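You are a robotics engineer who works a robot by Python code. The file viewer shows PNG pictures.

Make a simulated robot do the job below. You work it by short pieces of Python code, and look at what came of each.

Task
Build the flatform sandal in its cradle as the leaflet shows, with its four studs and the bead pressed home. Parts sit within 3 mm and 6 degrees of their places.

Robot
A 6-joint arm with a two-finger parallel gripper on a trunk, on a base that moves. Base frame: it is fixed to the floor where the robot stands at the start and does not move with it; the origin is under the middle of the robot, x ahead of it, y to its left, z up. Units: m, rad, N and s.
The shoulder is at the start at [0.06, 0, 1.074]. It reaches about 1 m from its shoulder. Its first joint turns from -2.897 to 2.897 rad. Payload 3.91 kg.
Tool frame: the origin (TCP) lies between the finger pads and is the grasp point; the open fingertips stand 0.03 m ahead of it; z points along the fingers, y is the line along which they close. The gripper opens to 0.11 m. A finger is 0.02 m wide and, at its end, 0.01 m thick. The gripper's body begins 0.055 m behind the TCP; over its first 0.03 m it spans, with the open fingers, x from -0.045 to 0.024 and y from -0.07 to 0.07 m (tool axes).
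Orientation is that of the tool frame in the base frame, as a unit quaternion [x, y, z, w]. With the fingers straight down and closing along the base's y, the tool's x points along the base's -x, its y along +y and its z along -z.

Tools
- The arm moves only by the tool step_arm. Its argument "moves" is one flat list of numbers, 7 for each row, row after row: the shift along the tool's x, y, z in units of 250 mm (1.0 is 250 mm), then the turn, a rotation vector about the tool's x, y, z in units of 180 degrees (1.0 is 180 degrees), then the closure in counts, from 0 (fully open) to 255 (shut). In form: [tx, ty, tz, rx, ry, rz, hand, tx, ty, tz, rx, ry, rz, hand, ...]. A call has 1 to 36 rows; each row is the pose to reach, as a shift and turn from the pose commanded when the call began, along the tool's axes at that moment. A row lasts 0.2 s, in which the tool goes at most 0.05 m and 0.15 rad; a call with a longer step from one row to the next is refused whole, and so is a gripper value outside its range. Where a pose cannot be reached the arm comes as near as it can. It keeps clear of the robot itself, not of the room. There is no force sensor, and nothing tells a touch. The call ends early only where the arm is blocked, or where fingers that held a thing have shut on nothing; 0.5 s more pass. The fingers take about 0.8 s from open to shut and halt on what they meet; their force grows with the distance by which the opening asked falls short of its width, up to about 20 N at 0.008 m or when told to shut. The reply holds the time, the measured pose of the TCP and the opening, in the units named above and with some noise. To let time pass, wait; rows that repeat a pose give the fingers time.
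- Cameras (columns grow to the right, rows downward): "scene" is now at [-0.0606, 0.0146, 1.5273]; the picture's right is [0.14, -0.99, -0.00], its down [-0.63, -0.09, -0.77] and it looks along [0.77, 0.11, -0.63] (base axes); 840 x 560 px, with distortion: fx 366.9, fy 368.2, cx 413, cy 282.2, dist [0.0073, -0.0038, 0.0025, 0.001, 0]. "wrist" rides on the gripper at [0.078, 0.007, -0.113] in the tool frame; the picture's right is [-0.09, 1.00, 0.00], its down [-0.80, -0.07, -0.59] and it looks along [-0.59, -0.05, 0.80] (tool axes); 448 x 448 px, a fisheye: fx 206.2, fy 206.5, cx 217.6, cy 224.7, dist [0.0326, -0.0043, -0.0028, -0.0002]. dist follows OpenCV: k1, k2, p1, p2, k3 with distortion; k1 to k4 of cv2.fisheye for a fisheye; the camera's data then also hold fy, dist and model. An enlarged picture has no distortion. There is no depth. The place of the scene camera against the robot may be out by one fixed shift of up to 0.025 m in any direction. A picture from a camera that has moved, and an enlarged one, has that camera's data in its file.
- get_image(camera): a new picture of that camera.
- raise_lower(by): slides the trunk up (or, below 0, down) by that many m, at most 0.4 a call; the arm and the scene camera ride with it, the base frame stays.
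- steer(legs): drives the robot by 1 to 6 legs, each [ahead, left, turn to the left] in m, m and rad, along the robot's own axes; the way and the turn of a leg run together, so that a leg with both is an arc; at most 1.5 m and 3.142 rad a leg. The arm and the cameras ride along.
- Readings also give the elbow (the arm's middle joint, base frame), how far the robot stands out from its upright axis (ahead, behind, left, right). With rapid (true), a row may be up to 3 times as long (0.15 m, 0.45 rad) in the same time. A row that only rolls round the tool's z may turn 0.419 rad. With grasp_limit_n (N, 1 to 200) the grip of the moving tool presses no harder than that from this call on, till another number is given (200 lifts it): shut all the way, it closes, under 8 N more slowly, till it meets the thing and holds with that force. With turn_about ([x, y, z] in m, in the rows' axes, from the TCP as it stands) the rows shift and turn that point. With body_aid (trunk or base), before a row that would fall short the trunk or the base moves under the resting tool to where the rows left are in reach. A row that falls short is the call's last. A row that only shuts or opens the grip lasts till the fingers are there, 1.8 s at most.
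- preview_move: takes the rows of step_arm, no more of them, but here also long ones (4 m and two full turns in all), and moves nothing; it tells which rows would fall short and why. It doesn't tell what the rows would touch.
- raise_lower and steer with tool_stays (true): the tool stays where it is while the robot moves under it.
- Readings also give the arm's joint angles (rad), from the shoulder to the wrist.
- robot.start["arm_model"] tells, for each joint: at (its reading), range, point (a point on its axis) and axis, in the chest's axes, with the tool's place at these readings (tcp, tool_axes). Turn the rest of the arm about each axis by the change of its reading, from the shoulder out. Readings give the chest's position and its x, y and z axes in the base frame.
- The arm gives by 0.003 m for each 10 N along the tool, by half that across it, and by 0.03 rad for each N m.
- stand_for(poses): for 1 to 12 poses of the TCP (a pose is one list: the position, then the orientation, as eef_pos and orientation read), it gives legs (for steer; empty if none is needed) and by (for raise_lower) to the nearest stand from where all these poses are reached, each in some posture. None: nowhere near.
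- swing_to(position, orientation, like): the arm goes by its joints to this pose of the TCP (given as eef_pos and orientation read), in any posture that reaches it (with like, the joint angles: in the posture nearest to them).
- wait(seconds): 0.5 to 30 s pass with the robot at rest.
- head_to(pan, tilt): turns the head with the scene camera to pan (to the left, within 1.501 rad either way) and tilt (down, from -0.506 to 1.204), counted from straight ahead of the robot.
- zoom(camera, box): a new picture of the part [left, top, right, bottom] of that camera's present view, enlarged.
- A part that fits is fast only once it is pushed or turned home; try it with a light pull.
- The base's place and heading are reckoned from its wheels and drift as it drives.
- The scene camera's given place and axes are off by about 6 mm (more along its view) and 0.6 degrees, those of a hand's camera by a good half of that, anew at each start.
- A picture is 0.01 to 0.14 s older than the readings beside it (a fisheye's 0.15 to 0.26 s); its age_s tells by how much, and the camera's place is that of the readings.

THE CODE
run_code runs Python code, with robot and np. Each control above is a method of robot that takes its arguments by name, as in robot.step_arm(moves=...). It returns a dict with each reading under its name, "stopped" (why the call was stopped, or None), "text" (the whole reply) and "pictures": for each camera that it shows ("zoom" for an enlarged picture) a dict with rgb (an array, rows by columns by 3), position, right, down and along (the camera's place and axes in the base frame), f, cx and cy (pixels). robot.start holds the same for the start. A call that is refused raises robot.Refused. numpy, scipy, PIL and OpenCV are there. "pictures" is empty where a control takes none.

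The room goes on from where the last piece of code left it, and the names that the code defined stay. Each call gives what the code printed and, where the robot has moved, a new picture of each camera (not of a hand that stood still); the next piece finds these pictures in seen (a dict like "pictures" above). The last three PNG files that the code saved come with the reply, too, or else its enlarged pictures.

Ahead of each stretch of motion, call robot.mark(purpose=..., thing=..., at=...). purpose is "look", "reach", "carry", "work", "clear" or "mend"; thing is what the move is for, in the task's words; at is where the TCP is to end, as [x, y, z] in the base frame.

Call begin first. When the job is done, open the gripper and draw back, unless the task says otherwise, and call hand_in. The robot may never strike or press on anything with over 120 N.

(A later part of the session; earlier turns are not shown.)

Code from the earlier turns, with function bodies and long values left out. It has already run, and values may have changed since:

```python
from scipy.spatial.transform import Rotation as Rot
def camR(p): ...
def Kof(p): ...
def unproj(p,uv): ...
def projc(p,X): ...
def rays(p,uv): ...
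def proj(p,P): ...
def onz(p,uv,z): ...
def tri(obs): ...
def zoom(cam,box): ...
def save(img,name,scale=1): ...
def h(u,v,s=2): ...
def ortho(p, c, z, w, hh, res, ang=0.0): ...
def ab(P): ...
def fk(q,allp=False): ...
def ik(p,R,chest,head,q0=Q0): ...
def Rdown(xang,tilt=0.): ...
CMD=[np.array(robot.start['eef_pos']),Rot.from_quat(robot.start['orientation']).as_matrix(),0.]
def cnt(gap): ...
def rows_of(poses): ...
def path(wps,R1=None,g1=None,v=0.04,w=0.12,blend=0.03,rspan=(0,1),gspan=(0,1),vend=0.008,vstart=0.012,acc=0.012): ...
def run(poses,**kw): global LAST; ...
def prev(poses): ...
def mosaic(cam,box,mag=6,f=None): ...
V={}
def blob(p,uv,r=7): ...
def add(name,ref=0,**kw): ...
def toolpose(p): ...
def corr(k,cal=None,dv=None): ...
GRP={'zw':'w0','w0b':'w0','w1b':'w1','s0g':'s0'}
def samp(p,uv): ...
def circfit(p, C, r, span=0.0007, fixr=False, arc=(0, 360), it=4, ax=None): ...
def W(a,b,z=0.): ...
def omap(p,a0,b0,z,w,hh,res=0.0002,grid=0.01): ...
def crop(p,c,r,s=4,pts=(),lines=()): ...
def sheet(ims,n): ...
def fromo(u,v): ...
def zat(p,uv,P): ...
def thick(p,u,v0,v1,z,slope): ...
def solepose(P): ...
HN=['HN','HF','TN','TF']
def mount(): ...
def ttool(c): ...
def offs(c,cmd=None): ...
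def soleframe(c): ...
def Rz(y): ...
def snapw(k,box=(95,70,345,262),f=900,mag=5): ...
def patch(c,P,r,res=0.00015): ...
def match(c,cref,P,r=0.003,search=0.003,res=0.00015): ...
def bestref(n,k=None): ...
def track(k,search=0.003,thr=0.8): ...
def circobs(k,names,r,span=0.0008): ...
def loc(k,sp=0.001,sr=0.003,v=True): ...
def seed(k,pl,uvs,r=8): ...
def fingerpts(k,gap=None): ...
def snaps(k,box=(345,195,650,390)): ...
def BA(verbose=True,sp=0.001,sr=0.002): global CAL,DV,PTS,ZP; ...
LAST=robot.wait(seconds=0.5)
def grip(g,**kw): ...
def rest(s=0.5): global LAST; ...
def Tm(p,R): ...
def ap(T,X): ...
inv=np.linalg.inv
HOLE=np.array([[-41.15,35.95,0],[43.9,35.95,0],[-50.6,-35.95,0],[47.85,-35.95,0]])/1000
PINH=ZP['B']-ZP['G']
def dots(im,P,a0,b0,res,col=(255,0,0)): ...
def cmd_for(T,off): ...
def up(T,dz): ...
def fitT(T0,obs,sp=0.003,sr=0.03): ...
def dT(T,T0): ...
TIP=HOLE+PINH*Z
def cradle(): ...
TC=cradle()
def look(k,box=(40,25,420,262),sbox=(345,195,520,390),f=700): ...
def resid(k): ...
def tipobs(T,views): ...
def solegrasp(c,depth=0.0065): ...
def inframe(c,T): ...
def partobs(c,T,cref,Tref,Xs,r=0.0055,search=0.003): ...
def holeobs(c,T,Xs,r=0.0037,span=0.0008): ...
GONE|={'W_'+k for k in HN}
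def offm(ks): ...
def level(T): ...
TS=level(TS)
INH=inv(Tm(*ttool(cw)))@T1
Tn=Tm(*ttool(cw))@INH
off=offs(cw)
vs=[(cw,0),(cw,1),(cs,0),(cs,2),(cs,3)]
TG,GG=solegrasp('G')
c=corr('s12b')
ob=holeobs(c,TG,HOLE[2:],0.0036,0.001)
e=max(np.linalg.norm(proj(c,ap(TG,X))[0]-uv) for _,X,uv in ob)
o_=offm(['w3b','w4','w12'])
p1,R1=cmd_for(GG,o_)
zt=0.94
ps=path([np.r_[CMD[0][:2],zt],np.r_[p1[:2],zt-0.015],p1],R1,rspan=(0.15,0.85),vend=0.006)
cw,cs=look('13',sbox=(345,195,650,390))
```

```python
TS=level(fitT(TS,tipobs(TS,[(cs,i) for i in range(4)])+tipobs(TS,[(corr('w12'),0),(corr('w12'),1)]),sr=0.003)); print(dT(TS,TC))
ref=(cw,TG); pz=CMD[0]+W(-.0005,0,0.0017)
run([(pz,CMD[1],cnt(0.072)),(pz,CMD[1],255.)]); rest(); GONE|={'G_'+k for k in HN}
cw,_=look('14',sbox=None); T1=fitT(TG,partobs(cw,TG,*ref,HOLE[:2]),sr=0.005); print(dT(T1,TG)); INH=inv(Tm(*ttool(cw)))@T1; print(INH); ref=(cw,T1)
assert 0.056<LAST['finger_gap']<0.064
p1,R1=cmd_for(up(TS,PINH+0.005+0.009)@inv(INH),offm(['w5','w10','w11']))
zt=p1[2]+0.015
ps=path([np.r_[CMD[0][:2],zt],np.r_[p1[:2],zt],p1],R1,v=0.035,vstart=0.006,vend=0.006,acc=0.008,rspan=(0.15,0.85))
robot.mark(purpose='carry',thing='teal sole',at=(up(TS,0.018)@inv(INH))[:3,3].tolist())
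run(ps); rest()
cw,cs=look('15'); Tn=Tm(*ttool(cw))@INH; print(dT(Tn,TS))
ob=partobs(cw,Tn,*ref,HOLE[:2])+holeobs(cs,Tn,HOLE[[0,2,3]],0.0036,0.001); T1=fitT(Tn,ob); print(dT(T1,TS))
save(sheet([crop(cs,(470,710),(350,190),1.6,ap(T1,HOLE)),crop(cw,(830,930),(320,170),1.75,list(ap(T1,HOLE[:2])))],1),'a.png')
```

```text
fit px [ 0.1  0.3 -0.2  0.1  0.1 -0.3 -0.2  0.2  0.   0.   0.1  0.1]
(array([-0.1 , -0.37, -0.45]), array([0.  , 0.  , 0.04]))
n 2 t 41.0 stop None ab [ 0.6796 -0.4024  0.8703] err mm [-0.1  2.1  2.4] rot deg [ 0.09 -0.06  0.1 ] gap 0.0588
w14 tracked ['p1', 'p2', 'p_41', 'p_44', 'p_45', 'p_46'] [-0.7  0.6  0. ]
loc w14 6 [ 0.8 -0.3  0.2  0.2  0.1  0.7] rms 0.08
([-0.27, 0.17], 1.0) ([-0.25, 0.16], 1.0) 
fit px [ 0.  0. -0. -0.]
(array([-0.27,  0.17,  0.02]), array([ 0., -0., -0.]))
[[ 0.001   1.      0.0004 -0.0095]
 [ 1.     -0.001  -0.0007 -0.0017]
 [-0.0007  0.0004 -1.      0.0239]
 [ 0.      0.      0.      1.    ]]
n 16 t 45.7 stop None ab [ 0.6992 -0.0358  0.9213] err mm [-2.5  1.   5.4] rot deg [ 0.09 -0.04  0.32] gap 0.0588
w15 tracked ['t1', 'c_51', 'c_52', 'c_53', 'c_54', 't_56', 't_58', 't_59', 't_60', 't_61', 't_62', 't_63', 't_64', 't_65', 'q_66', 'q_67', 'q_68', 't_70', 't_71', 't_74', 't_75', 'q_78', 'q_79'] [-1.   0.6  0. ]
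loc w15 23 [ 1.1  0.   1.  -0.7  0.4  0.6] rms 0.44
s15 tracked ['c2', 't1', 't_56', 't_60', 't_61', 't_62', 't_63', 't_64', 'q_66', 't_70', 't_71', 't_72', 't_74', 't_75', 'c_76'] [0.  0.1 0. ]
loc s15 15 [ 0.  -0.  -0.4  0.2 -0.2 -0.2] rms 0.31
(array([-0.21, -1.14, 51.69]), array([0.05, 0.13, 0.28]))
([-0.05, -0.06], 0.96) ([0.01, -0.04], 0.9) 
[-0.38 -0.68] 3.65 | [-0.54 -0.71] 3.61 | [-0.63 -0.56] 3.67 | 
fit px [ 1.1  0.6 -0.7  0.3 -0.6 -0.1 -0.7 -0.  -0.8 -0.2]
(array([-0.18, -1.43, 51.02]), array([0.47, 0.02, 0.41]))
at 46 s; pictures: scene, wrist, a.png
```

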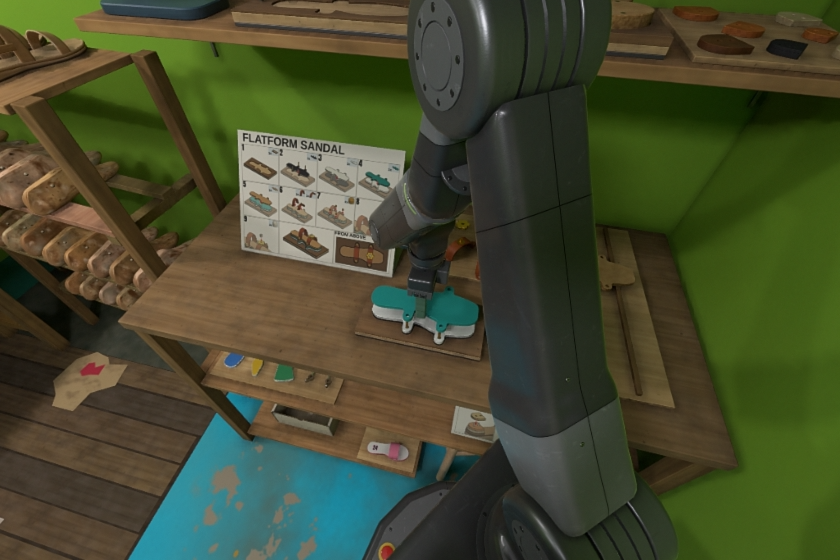

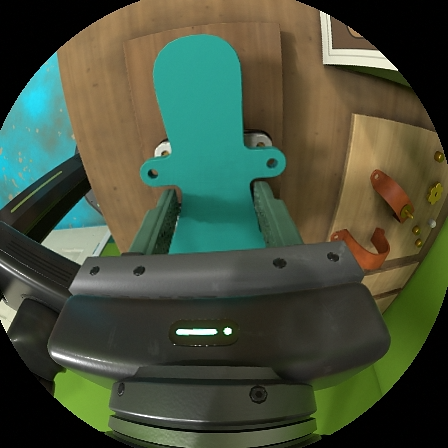

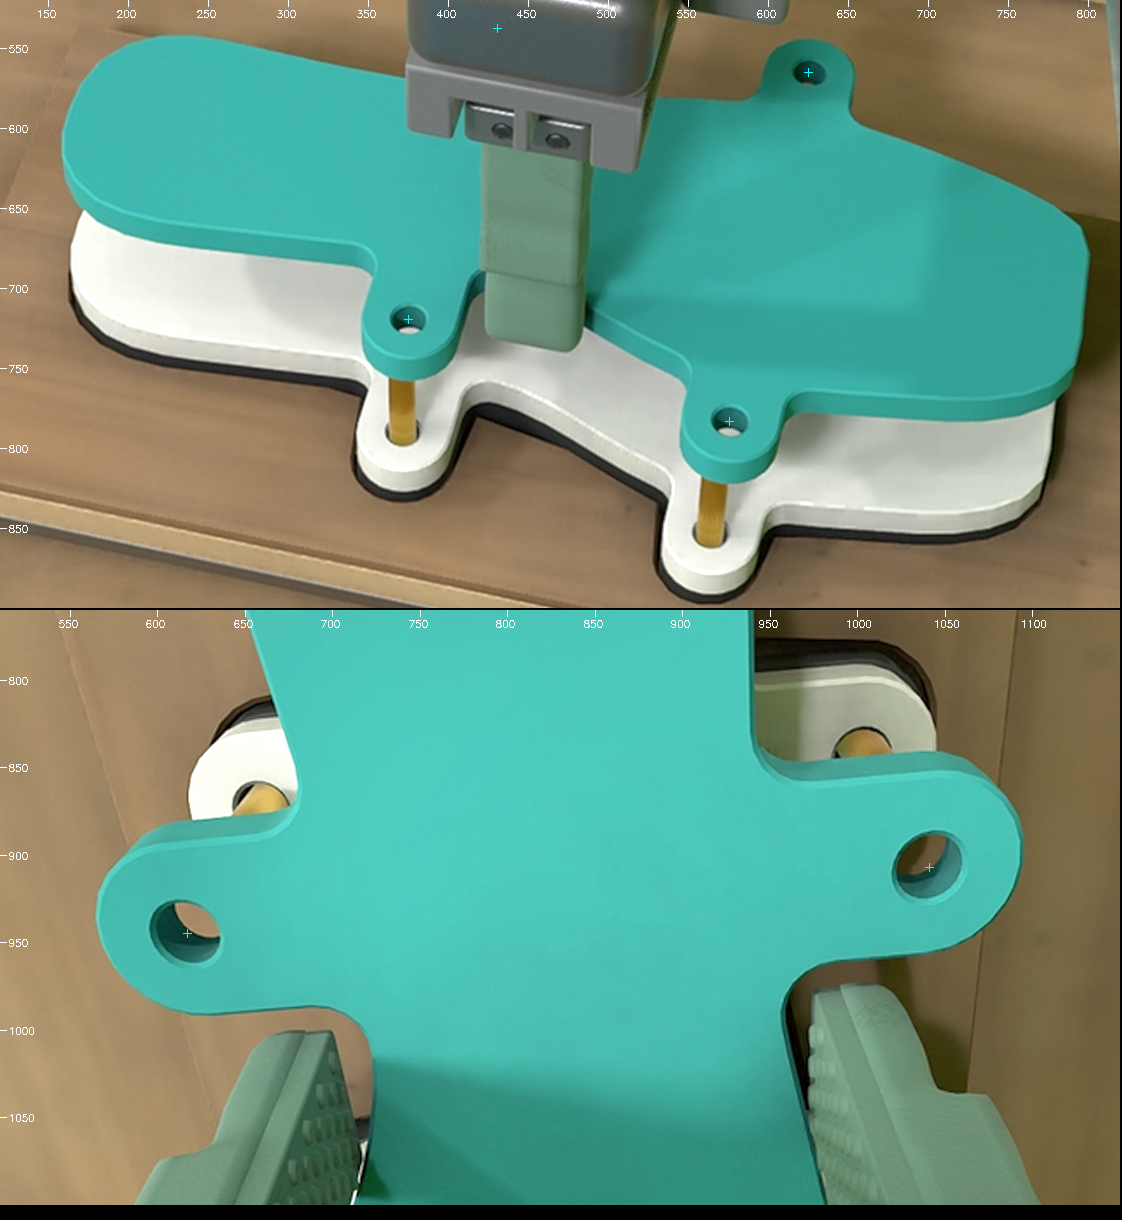

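```python
def midT(Ta,Tb): return Tm((Ta[:3,3]+Tb[:3,3])/2,Rot.from_matrix([Ta[:3,:3],Tb[:3,:3]]).mean().as_matrix())
INH=inv(Tm(*ttool(cw)))@midT(Tn,T1); off=offs(cw); print(ab(off[0])*1000,np.degrees(ab(off[1])))
TH=0.0087
p1,R1=cmd_for(up(TS,2*TH+0.0005)@inv(INH),(off[0],(off[1]+offm(['w11','w12'])[1])/2))
run(path([np.r_[p1[:2],CMD[0][2]-0.001],p1],R1,v=0.006,vstart=0.002,vend=0.002,acc=0.001,blend=0.001,rspan=(0,0.1))); rest()
cw,cs=look('16'); Tn=Tm(*ttool(cw))@INH; print(dT(Tn,TS)); off=offs(cw); print(ab(off[0])*1000,np.degrees(ab(off[1])))
vs=[(cw,0),(cw,1),(cs,0),(cs,2),(cs,3)]; print(dT(fitT(TS,tipobs(TS,vs),sr=0.003),TS))
save(sheet([crop(cs,(470,730),(350,170),1.6),crop(cw,(830,930),(320,150),1.75,list(ap(Tn,HOLE[:2]))+list(ap(TS,TIP[:2])))],1),'a.png')
TT,GT=solegrasp('T'); V['s16b']=mosaic('scene',[560,220,680,320],6); GRP['s16b']='s16'; c=corr('s16b'); holeobs(c,TT,HOLE[2:],0.0036,0.001);
```

```text
[-1.4797  1.4894  4.5535] [ 0.0048 -0.1225  0.3186]
n 9 t 48.3 stop None ab [ 0.7002 -0.0338  0.8865] err mm [-1.7  1.6  4.1] rot deg [ 0.25 -0.03 -0.05] gap 0.0588
w16 tracked ['t1', 'c_51', 'c_53', 'c_54', 't_56', 't_58', 't_59', 't_60', 't_61', 't_62', 't_63', 't_64', 't_65', 'q_67', 'q_68', 't_70', 't_71', 't_74', 't_75'] [-0.3  0.9  0. ]
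loc w16 19 [ 0.9 -0.3  0.7 -1.3 -0.8 -0.4] rms 0.53
s16 tracked ['c1', 'c2', 't1', 'c_53', 'c_54', 't_56', 't_60', 't_61', 't_62', 't_63', 't_64', 'q_66', 't_70', 't_71', 't_72', 't_74', 't_75', 'c_76'] [0. 0. 0.]
loc s16 18 [ 0.1 -0.   0.1  0.   0.3 -0.2] rms 0.31
(array([-0.48,  0.49, 17.86]), array([ 0.23, -0.06, -0.11]))
[-1.9698  1.8836  4.5503] [ 0.2176 -0.2487  0.0097]
fit px [ 0.1  0.2  0.2  0.1 -0.3  0.4 -0.1 -0.1 -0.3  0.1]
(array([-0.01,  0.62,  0.03]), array([-0.02,  0.01, -0.03]))
[-0.42 -0.14] 3.63 | [-0.61 -0.07] 3.61 |
at 49 s; pictures: scene, wrist, a.png
```

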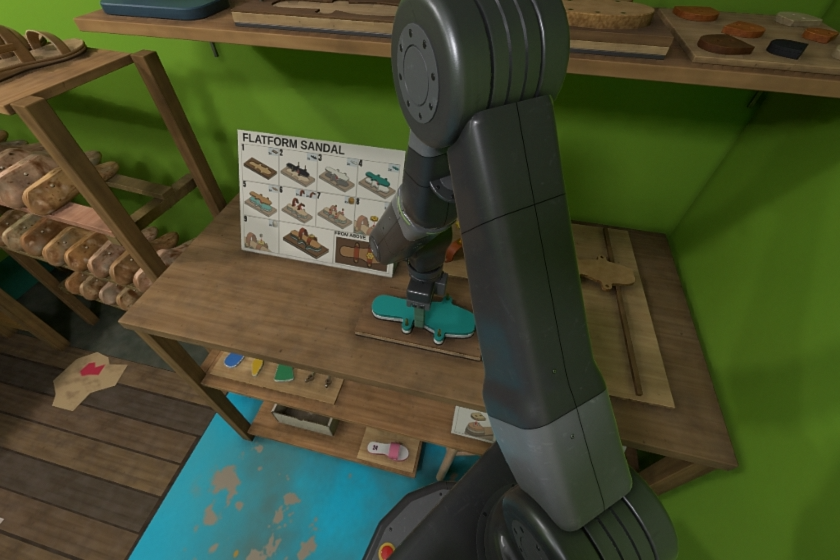

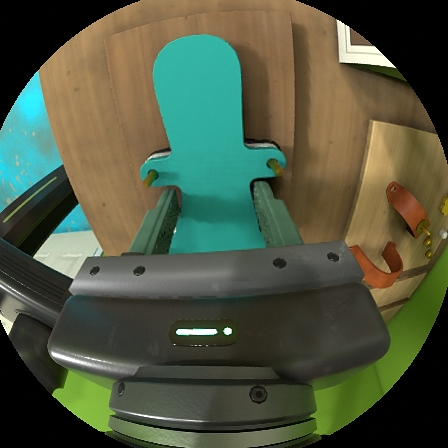

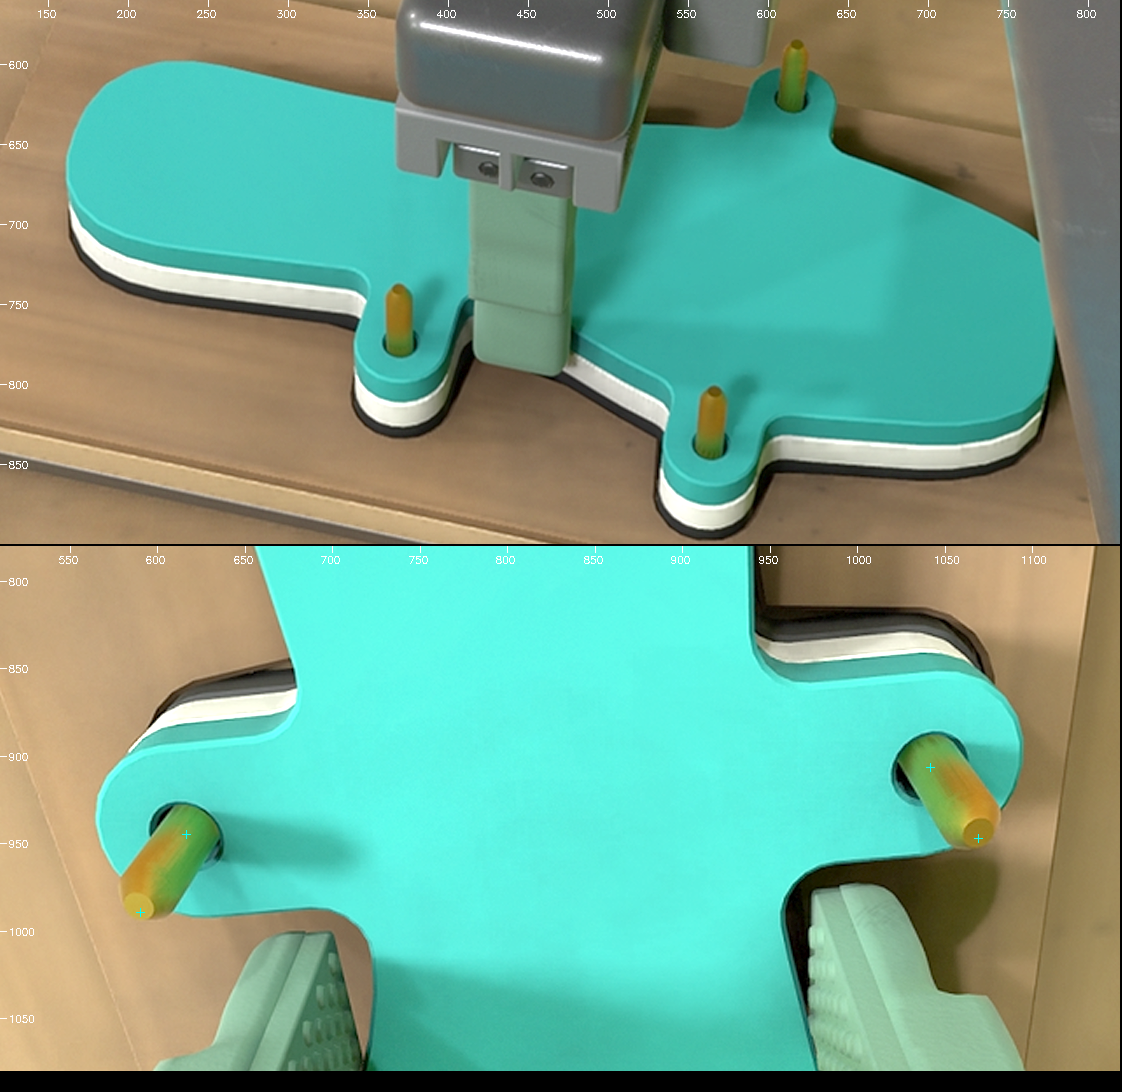

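```python
robot.mark(purpose='clear',thing='teal sole',at=ttool(cw)[0].tolist())
grip(cnt(0.078))
p1,R1=cmd_for(GT,offm(['w3b','w8','w9','w13'])); zt=0.945
ps=path([np.r_[CMD[0][:2],zt],np.r_[p1[:2],zt-0.015],p1],R1,rspan=(0.15,0.85),vend=0.006)
robot.mark(purpose='reach',thing='tan sole',at=GT[:3,3].tolist())
run(ps); rest()
cw,cs=look('17',sbox=(345,195,650,390)); holeobs(cw,TT,HOLE); print(dT(Tm(*ttool(cw)),GT)); save(V['s17']['rgb'],'a.png',0.6)
TS=level(fitT(TS,tipobs(TS,[(cs,i) for i in range(4)])+tipobs(TS,[(corr('w16'),0),(corr('w16'),1)]),sr=0.003)); print(dT(TS,TC))
```

```text
n 1 t 49.5 stop None ab [ 0.6988 -0.0337  0.8853] err mm [-3.2  1.7  2.9] rot deg [ 0.15  0.03 -0.05] gap 0.078
n 16 t 53.8 stop None ab [ 0.9365 -0.3964  0.8706] err mm [0.8 1.8 4.5] rot deg [-0.14  0.04 -0.11] gap 0.078
w17 tracked ['p4', 'p_38', 'p_39', 'p_40', 'p_42', 'p_45'] [-0.2  0.5  0. ]
loc w17 6 [ 0.4 -0.3  0.5  0.4 -1.1  0.6] rms 0.15
s17 tracked ['c1', 'c2', 't1', 't2', 'p1', 'p2', 'p4', 'p_38', 'p_39', 'p_40', 'p_41', 'p_42', 'p_44', 't_47', 't_48', 't_49', 'c_53', 'c_54', 't_56', 't_58', 't_59', 't_60', 't_61', 't_62', 't_63', 't_64', 'q_66', 'q_67', 'q_68', 't_70', 't_71', 't_72', 't_74', 't_75', 'c_76', 'q_77', 'q_78', 'q_79', 'p_80'] [0.  0.1 0. ]
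loc s17 39 [-0.   0.1 -0.1 -0.  -0.1 -0.3] rms 0.27
[0.28 0.08] 3.89 | [0.01 0.22] 3.81 | [0.41 0.04] 3.65 | [0.22 0.24] 3.66 | 
(array([1.12, 1.1 , 0.48]), array([-0.11,  0.26, -0.01]))
fit px [-0.1  0.4 -0.1  0.3 -0.  -0.2 -0.4  0.2 -0.   0.1  0.3  0.1]
(array([-0.1 ,  0.29, -0.37]), array([ 0.,  0., -0.]))
at 54 s; pictures: scene, wrist, a.png
```

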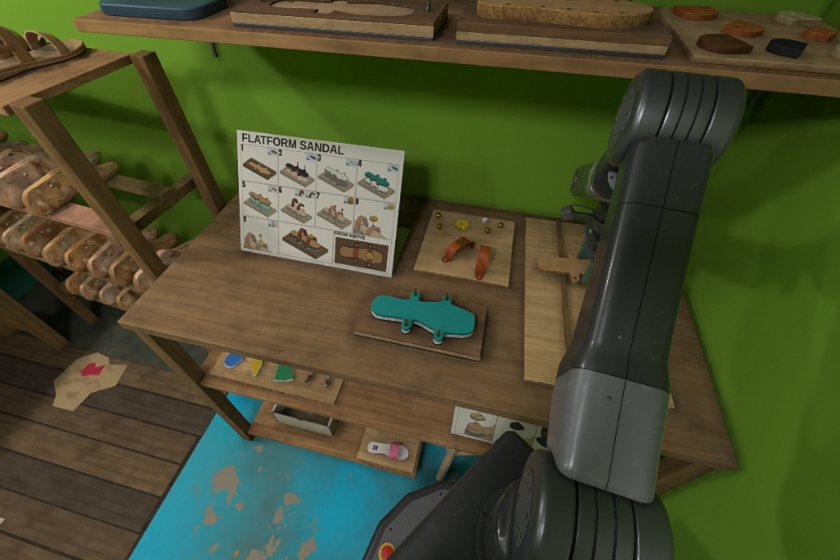

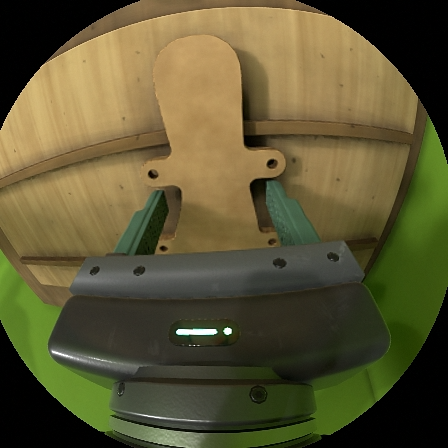

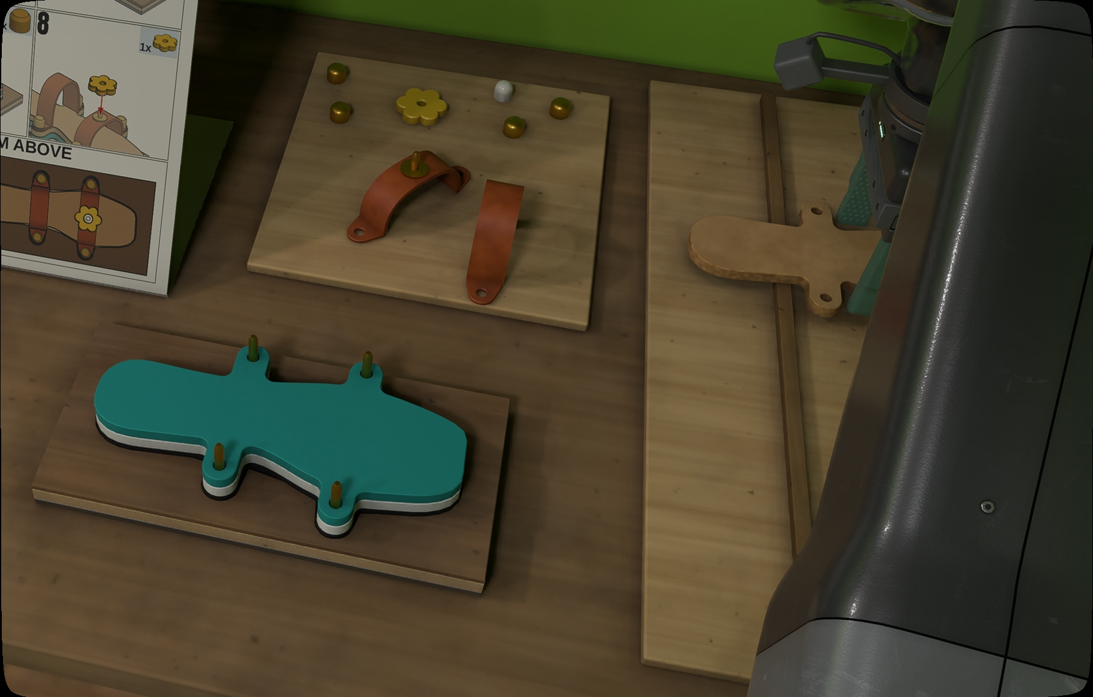

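```python
TT=TT@Tm([.0002,.0001,0],np.eye(3)); ref=(cw,TT)
grip(255); rest(); GONE|={'T_'+k for k in HN}
cw,_=look('18',sbox=None); T1=fitT(TT,partobs(cw,TT,*ref,HOLE[:2]),sr=0.005); print(dT(T1,TT)); INH=inv(Tm(*ttool(cw)))@T1; print(INH); ref=(cw,T1)
assert 0.056<LAST['finger_gap']<0.064
p1,R1=cmd_for(up(TS,PINH+0.005+0.009)@inv(INH),offm(['w10','w15']))
zt=0.945
ps=path([np.r_[CMD[0][:2],zt],np.r_[p1[:2],zt],p1],R1,v=0.035,vstart=0.006,vend=0.006,acc=0.008,rspan=(0.15,0.85))
robot.mark(purpose='carry',thing='tan sole',at=(up(TS,3*TH)@inv(INH))[:3,3].tolist())
run(ps); rest()
cw,cs=look('19'); Tn=Tm(*ttool(cw))@INH; print(dT(Tn,TS))
ob=partobs(cw,Tn,*ref,HOLE[:2])+holeobs(cs,Tn,HOLE[[0,2,3]],0.0036,0.001); T1=fitT(Tn,ob); print(dT(T1,TS))
save(sheet([crop(cs,(470,710),(350,190),1.6,ap(T1,HOLE)),crop(cw,(830,930),(320,170),1.75,list(ap(T1,HOLE[:2])))],1),'a.png')
V['w19b']=mosaic('wrist',[320,135,447,280],6,f=600); GRP['w19b']='w19'; save(V['w19b']['rgb'],'b.png')
```

```text
n 1 t 55.7 stop None ab [ 0.9368 -0.3965  0.8702] err mm [1.  1.6 4.1] rot deg [ 0.02  0.08 -0.11] gap 0.0591
w18 tracked ['p4', 'p_38', 'p_39', 'p_40', 'p_42', 'p_44', 'p_45'] [-0.2  0.5  0. ]
loc w18 7 [ 0.4 -0.4  0.6  0.5 -1.3  0.4] rms 0.18
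([0.16, -0.26], 1.0) ([0.18, -0.17], 1.0) 
fit px [-0. -0.  0.  0.]
(array([ 0.21, -0.2 ,  0.03]), array([-0.  ,  0.02,  0.05]))
[[ 0.001   1.     -0.0013 -0.0099]
 [ 1.     -0.001  -0.0019 -0.0018]
 [-0.0019 -0.0013 -1.      0.0237]
 [ 0.      0.      0.      1.    ]]
n 18 t 60.8 stop None ab [ 0.7014 -0.0325  0.9198] err mm [-0.6  2.3  4.3] rot deg [ 0.18 -0.04  0.22] gap 0.0591
w19 tracked ['t1', 'c_52', 'c_53', 'c_54', 't_56', 't_58', 't_59', 't_60', 't_61', 't_62', 't_63', 't_64', 't_65', 'q_66', 'q_67', 'q_68', 't_70', 't_71', 't_74', 't_75', 'q_78', 'q_79'] [-0.7  0.4  0. ]
loc w19 22 [ 1.  -0.  -0.1  0.   0.5 -0.4] rms 0.35
s19 tracked ['c2', 't1', 't_56', 't_60', 't_61', 't_62', 't_63', 't_64', 'q_66', 't_70', 't_71', 't_72', 't_74', 't_75', 'c_76'] [-0.   0.1  0. ]
loc s19 15 [ 0.  -0.  -0.3  0.1 -0.2 -0.2] rms 0.16
(array([ 0.92,  0.76, 51.61]), array([ 0.18, -0.  , -0.16]))
([0.04, -0.01], 0.99) ([-0.03, 0.04], 0.95) 
[-0.31 -0.48] 3.71 | [-0.41 -0.42] 3.72 | [-0.42 -0.44] 3.69 | 
fit px [ 0.6  0.3 -0.4  0.3 -0.4 -0.  -0.3 -0.1 -0.7 -0.1]
(array([ 0.94,  0.56, 51.08]), array([ 0.38, -0.05, -0.09]))
at 61 s; pictures: scene, wrist, a.png, b.png
```

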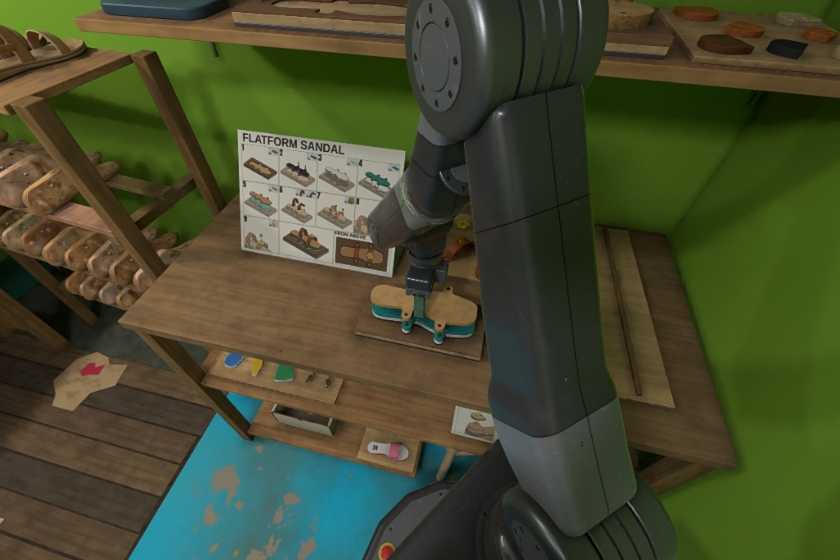

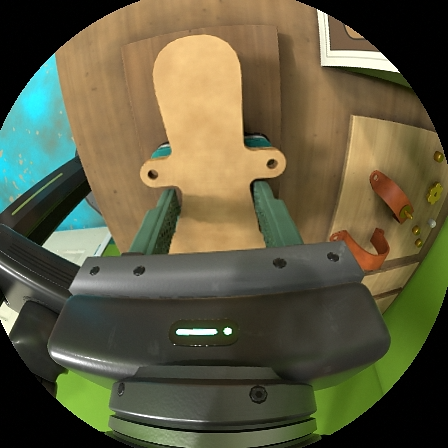

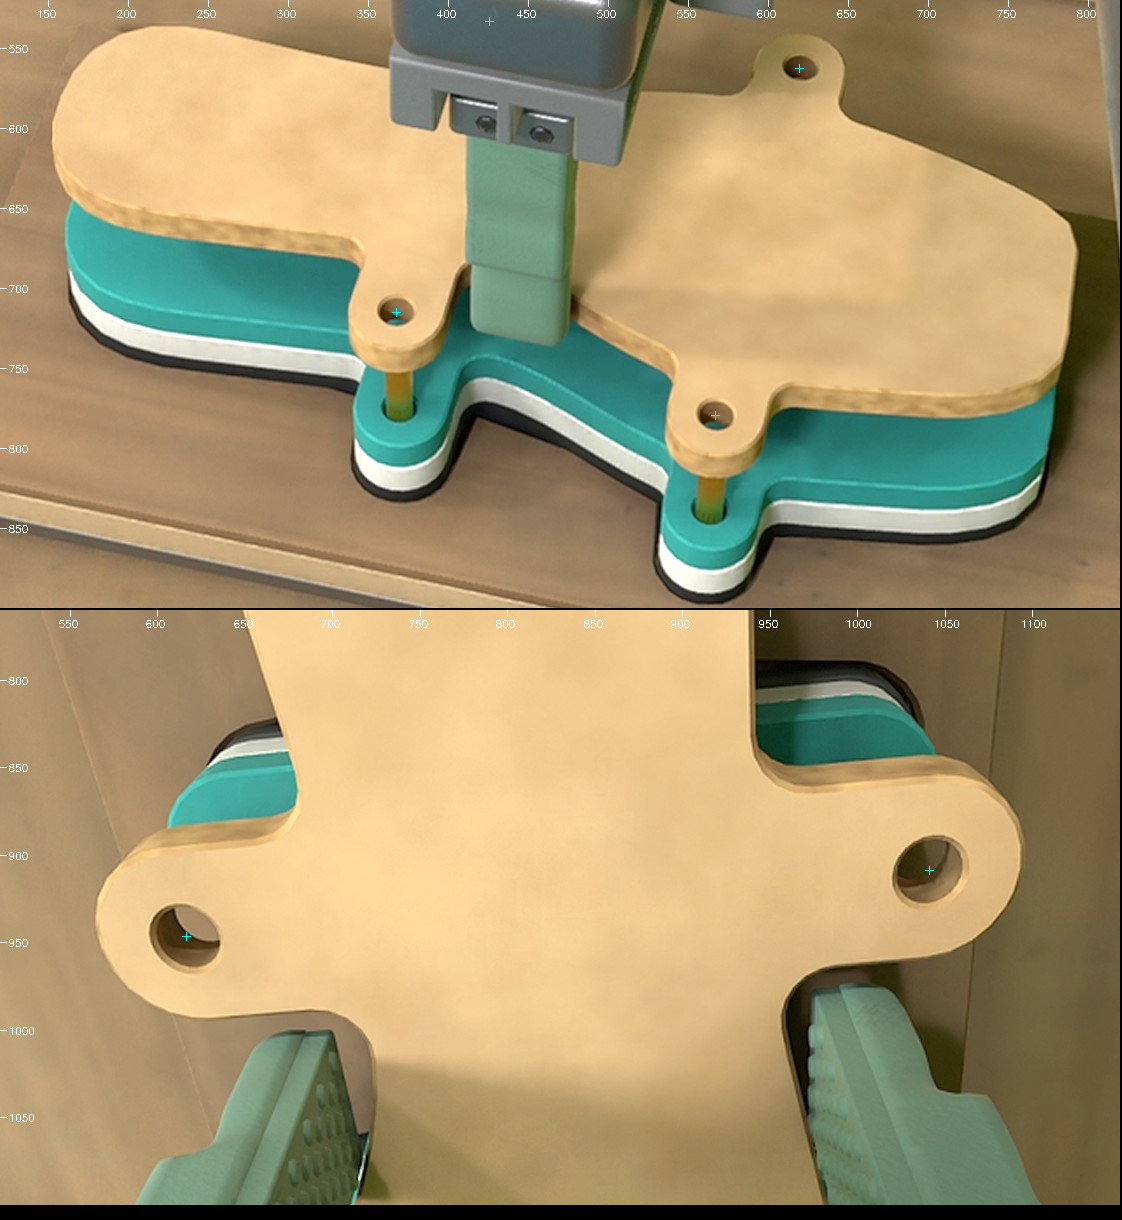

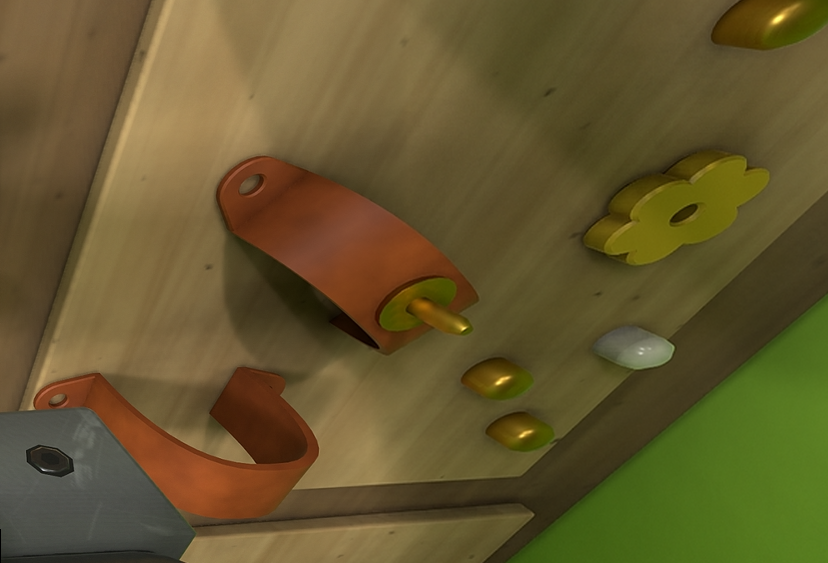

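```python
INH=inv(Tm(*ttool(cw)))@midT(Tn,T1); off=offs(cw); print(ab(off[0])*1000,np.degrees(ab(off[1])))
p1,R1=cmd_for(up(TS,3*TH)@inv(INH),offm(['w19','w19','w11','w16']))
run(path([np.r_[p1[:2],CMD[0][2]-0.001],p1],R1,v=0.006,vstart=0.002,vend=0.002,acc=0.001,blend=0.001,rspan=(0,0.1))); rest()
cw,cs=look('20'); Tn=Tm(*ttool(cw))@INH; print(dT(Tn,TS)); off=offs(cw); print(ab(off[0])*1000,np.degrees(ab(off[1])))
vs=[(cw,0),(cw,1),(cs,0),(cs,2),(cs,3)]; TS2=fitT(TS,tipobs(TS,vs),sr=0.003); print(dT(TS2,TS))
save(sheet([crop(cs,(470,730),(350,170),1.6),crop(cw,(830,930),(320,150),1.75,list(ap(Tn,HOLE[:2]))+list(ap(TS,TIP[:2])))],1),'a.png')
V['w20b']=mosaic('wrist',[320,135,447,295],6,f=700); GRP['w20b']='w20'; save(V['w20b']['rgb'],'b.png')
save(crop(V['s17'],(750,300),(230,220),3),'c.png')
```

```text
[-0.4143  2.3894  4.7652] [ 0.1237 -0.218   0.0705]
n 7 t 62.9 stop None ab [ 0.7005 -0.0325  0.8961] err mm [-1.1  2.7  5.6] rot deg [ 0.02 -0.39 -0.11] gap 0.0591
w20 tracked ['t1', 'c_51', 'c_52', 'c_53', 'c_54', 't_56', 't_58', 't_60', 't_61', 't_62', 't_63', 't_64', 't_65', 't_70', 't_71', 't_74', 't_75'] [0.7 1.2 0. ]
loc w20 17 [ 0.5 -1.   1.3 -1.9 -0.  -0.7] rms 0.27
s20 tracked ['c2', 't1', 't_56', 't_60', 't_61', 't_62', 't_63', 't_64', 'q_66', 't_70', 't_71', 't_72', 't_74', 't_75', 'c_76'] [-0.  0.  0.]
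loc s20 15 [-0.  -0.  -0.2  0.2 -0.1 -0.2] rms 0.16
(array([ 0.02,  1.11, 26.66]), array([-0.39, -0.06, -0.14]))
[-0.9407  3.4997  4.9731] [-0.2931 -0.2956 -0.1135]
fit px [ 0.1  0.1  0.1  0.2  0.   0.4 -0.2 -0.2 -0.4  0.1]
(array([ 0.11, -0.02, -0.16]), array([ 0.01,  0.02, -0.03]))
at 63 s; pictures: scene, wrist, a.png, b.png, c.png
```

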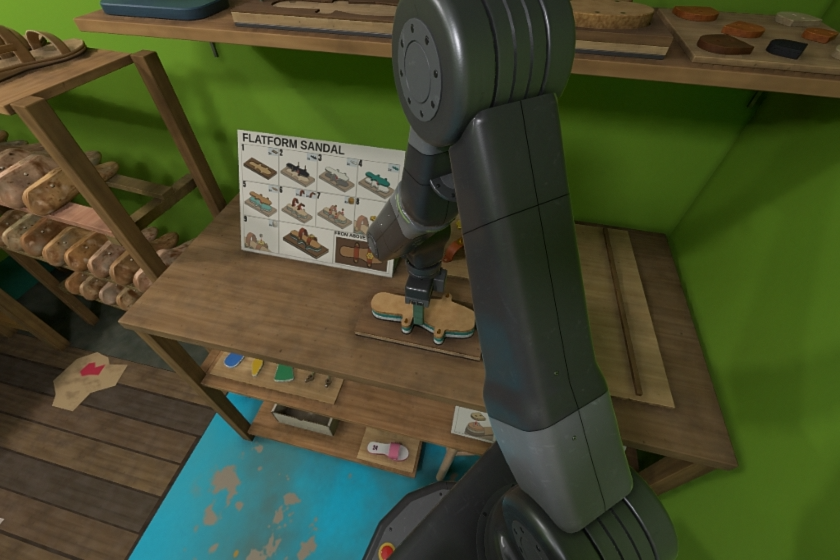

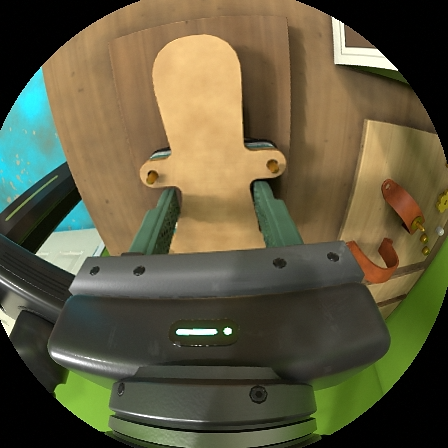

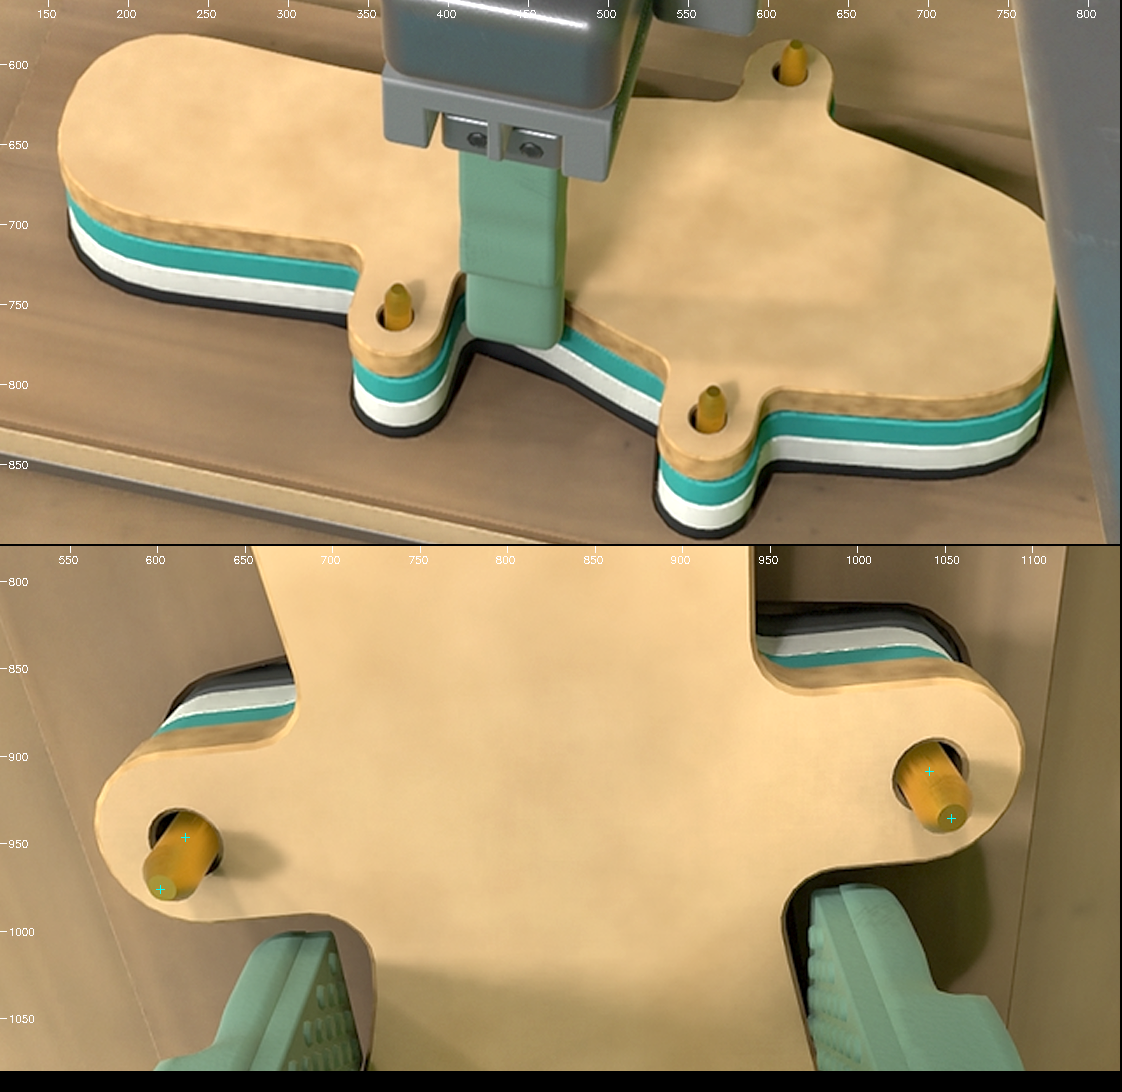

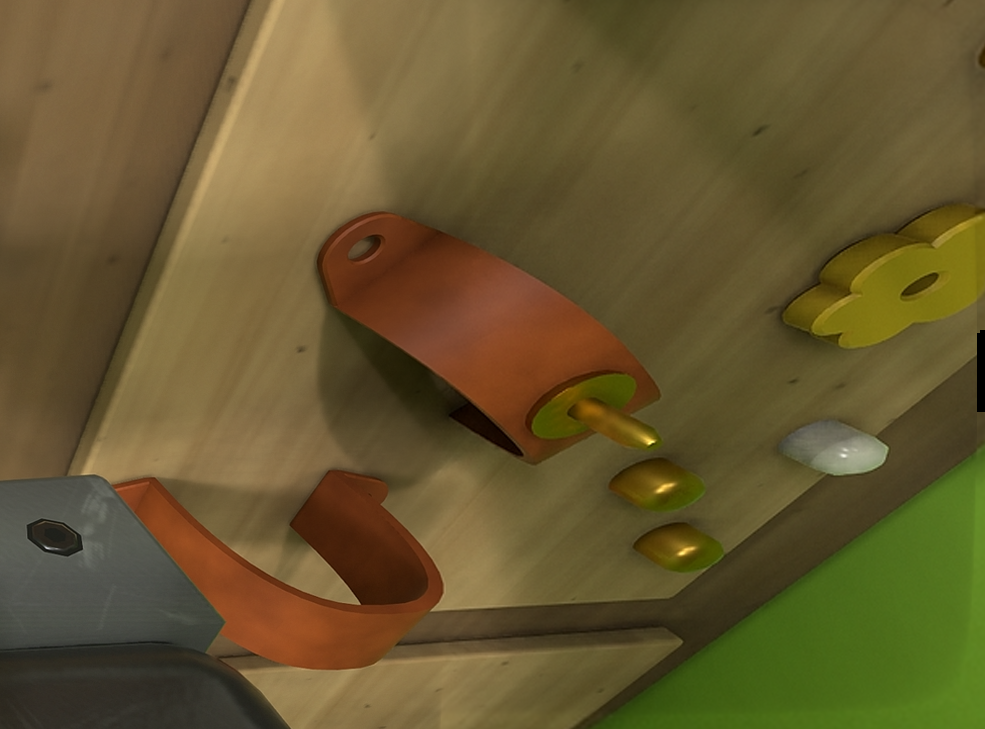

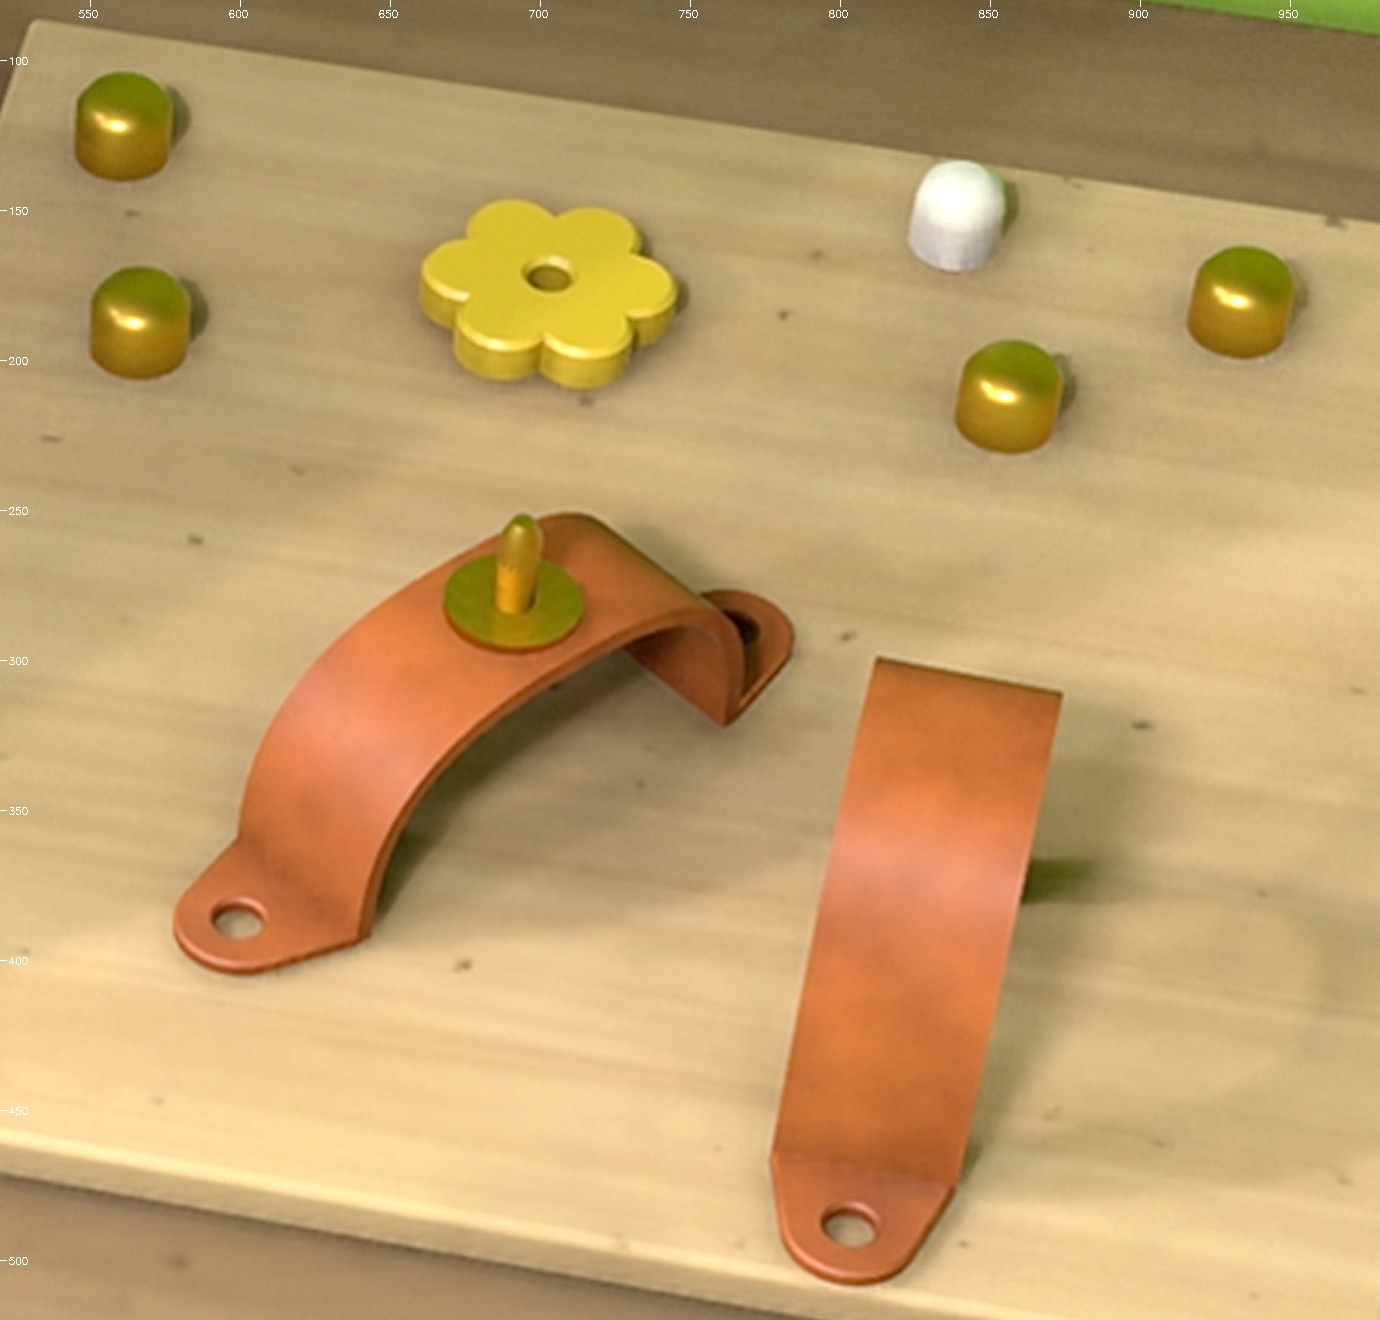

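```python
TS=level(TS2); seed('s17','q',[(781,185),(792,165),(715,213),(536,226),(564,151),(803,292),(900,321),(733,341),(941,377),(841,494)],6)
for k in('s2','s3b','s8','s13','s0','w19b','w20b','w19','w15','w10'): track(k,0.0015,0.75)
BA(False); zq=ZP['q']
cs=corr('s17'); c19=corr('w19b'); c20=corr('w20b')
print('tall hole',ab(tri([(cs,(803.5,488)),(c19,(58,399.5))])[0]),ab(onz(cs,(803.5,488),zq+.003)))
print('outer corners',ab(onz(cs,[(777.5,463),(838.5,474.5)],zq+.003)))
print('far inner',ab(onz(c19,[(240,367),(210,412)],zq)),ab(onz(c20,[(329,471),(290,524),(155,478)],zq)))
print('low hole',*[ab(tri([(cs,(599.5,386)),(c,uv)])[0]) for c,uv in[(c19,(252,184)),(c20,(365,247.5))]])
print('low pin',*[ab(tri([(cs,(694.5,254.5)),(c,uv)])[0]) for c,uv in[(c19,(468,329)),(c20,(655,443))]])
print('low disc',*[ab(tri([(cs,(691.3,279.7)),(c,uv)])[0]) for c,uv in[(c19,(418,305)),(c20,(584,407))]])
print('low corners',ab(onz(cs,[(599,359),(642,389.5),(766,311)],zq+.003)),ab(onz(cs,[(761.5,321.5)],zq)))
save(sheet([crop(V['w19b'],(175,440),(160,90),4),crop(V['w20b'],(280,565),(180,110),3.55)],1),'a.png')
```

```text
s2 tracked ['q_81', 'q_82', 'q_83', 'q_84', 'q_85', 'q_86', 'q_88', 'q_90'] [-0.  0.  0.]
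s3b tracked ['p_80', 'q_81', 'q_82', 'q_83', 'q_84', 'q_85', 'q_86', 'q_88', 'q_90'] [0. 0. 0.]
s8 tracked ['q_81', 'q_82', 'q_83', 'q_84', 'q_85', 'q_86', 'q_87', 'q_88', 'q_89', 'q_90'] [-0.  0.  0.]
s13 tracked ['c3', 'q_81', 'q_82', 'q_83', 'q_84', 'q_85', 'q_86', 'q_87', 'q_88', 'q_89', 'q_90'] [0. 0. 0.]
s0 tracked ['p_44', 'p_80', 'q_81', 'q_82', 'q_83', 'q_84', 'q_85', 'q_86', 'q_88'] [ 0.1 -0.1  0. ]
w19b tracked ['t_59', 'q_66', 'q_68', 'q_78', 'q_79', 'q_81', 'q_82'] [ 0.1 -0.   0. ]
w20b tracked ['p_42', 't_58', 't_59', 'q_66', 'q_68', 'q_78', 'q_79', 'p_80', 'q_81', 'q_82'] [-0.1  0.   0. ]
w19 nothing
w15 nothing
w10 tracked ['c_51'] [ 0.3 -0.   0. ]
cal [ 1.9  0.2  2.   1.1 -2.7  1.9  0.9 -0.2 -0. ] sd [0.1 0.2 0.5 0.7 0.7 0.7 0.2 0.1 0.3]
planes {'k': 0.83603, 'c': 0.84086, 't': 0.81988, 'p': 0.82896, 'G': 0.84677, 'T': 0.84674, 'W': 0.84651, 'B': 0.88437, 'q': 0.82868}
tall hole [ 0.859  -0.1434  0.8312] [[ 0.8588 -0.1434  0.8317]]
outer corners [[ 0.8705 -0.1313  0.8317]
 [ 0.8697 -0.1568  0.8317]]
far inner [[ 0.9322 -0.1351  0.8287]
 [ 0.9301 -0.1604  0.8287]] [[ 0.9314 -0.1354  0.8287]
 [ 0.9301 -0.1607  0.8287]
 [ 0.8744 -0.1325  0.8287]]
low hole [ 0.899  -0.0507  0.8309] [ 0.899  -0.0508  0.831 ]
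low pin [ 0.9378 -0.0818  0.8798] [ 0.9376 -0.0818  0.88  ]
low disc [ 0.9372 -0.0819  0.8657] [ 0.9373 -0.0819  0.8657]
low corners [[ 0.9147 -0.0478  0.8317]
 [ 0.9004 -0.0691  0.8317]
 [ 0.9617 -0.1154  0.8317]] [[ 0.9577 -0.1142  0.8287]]
at 63 s; pictures: a.png
```

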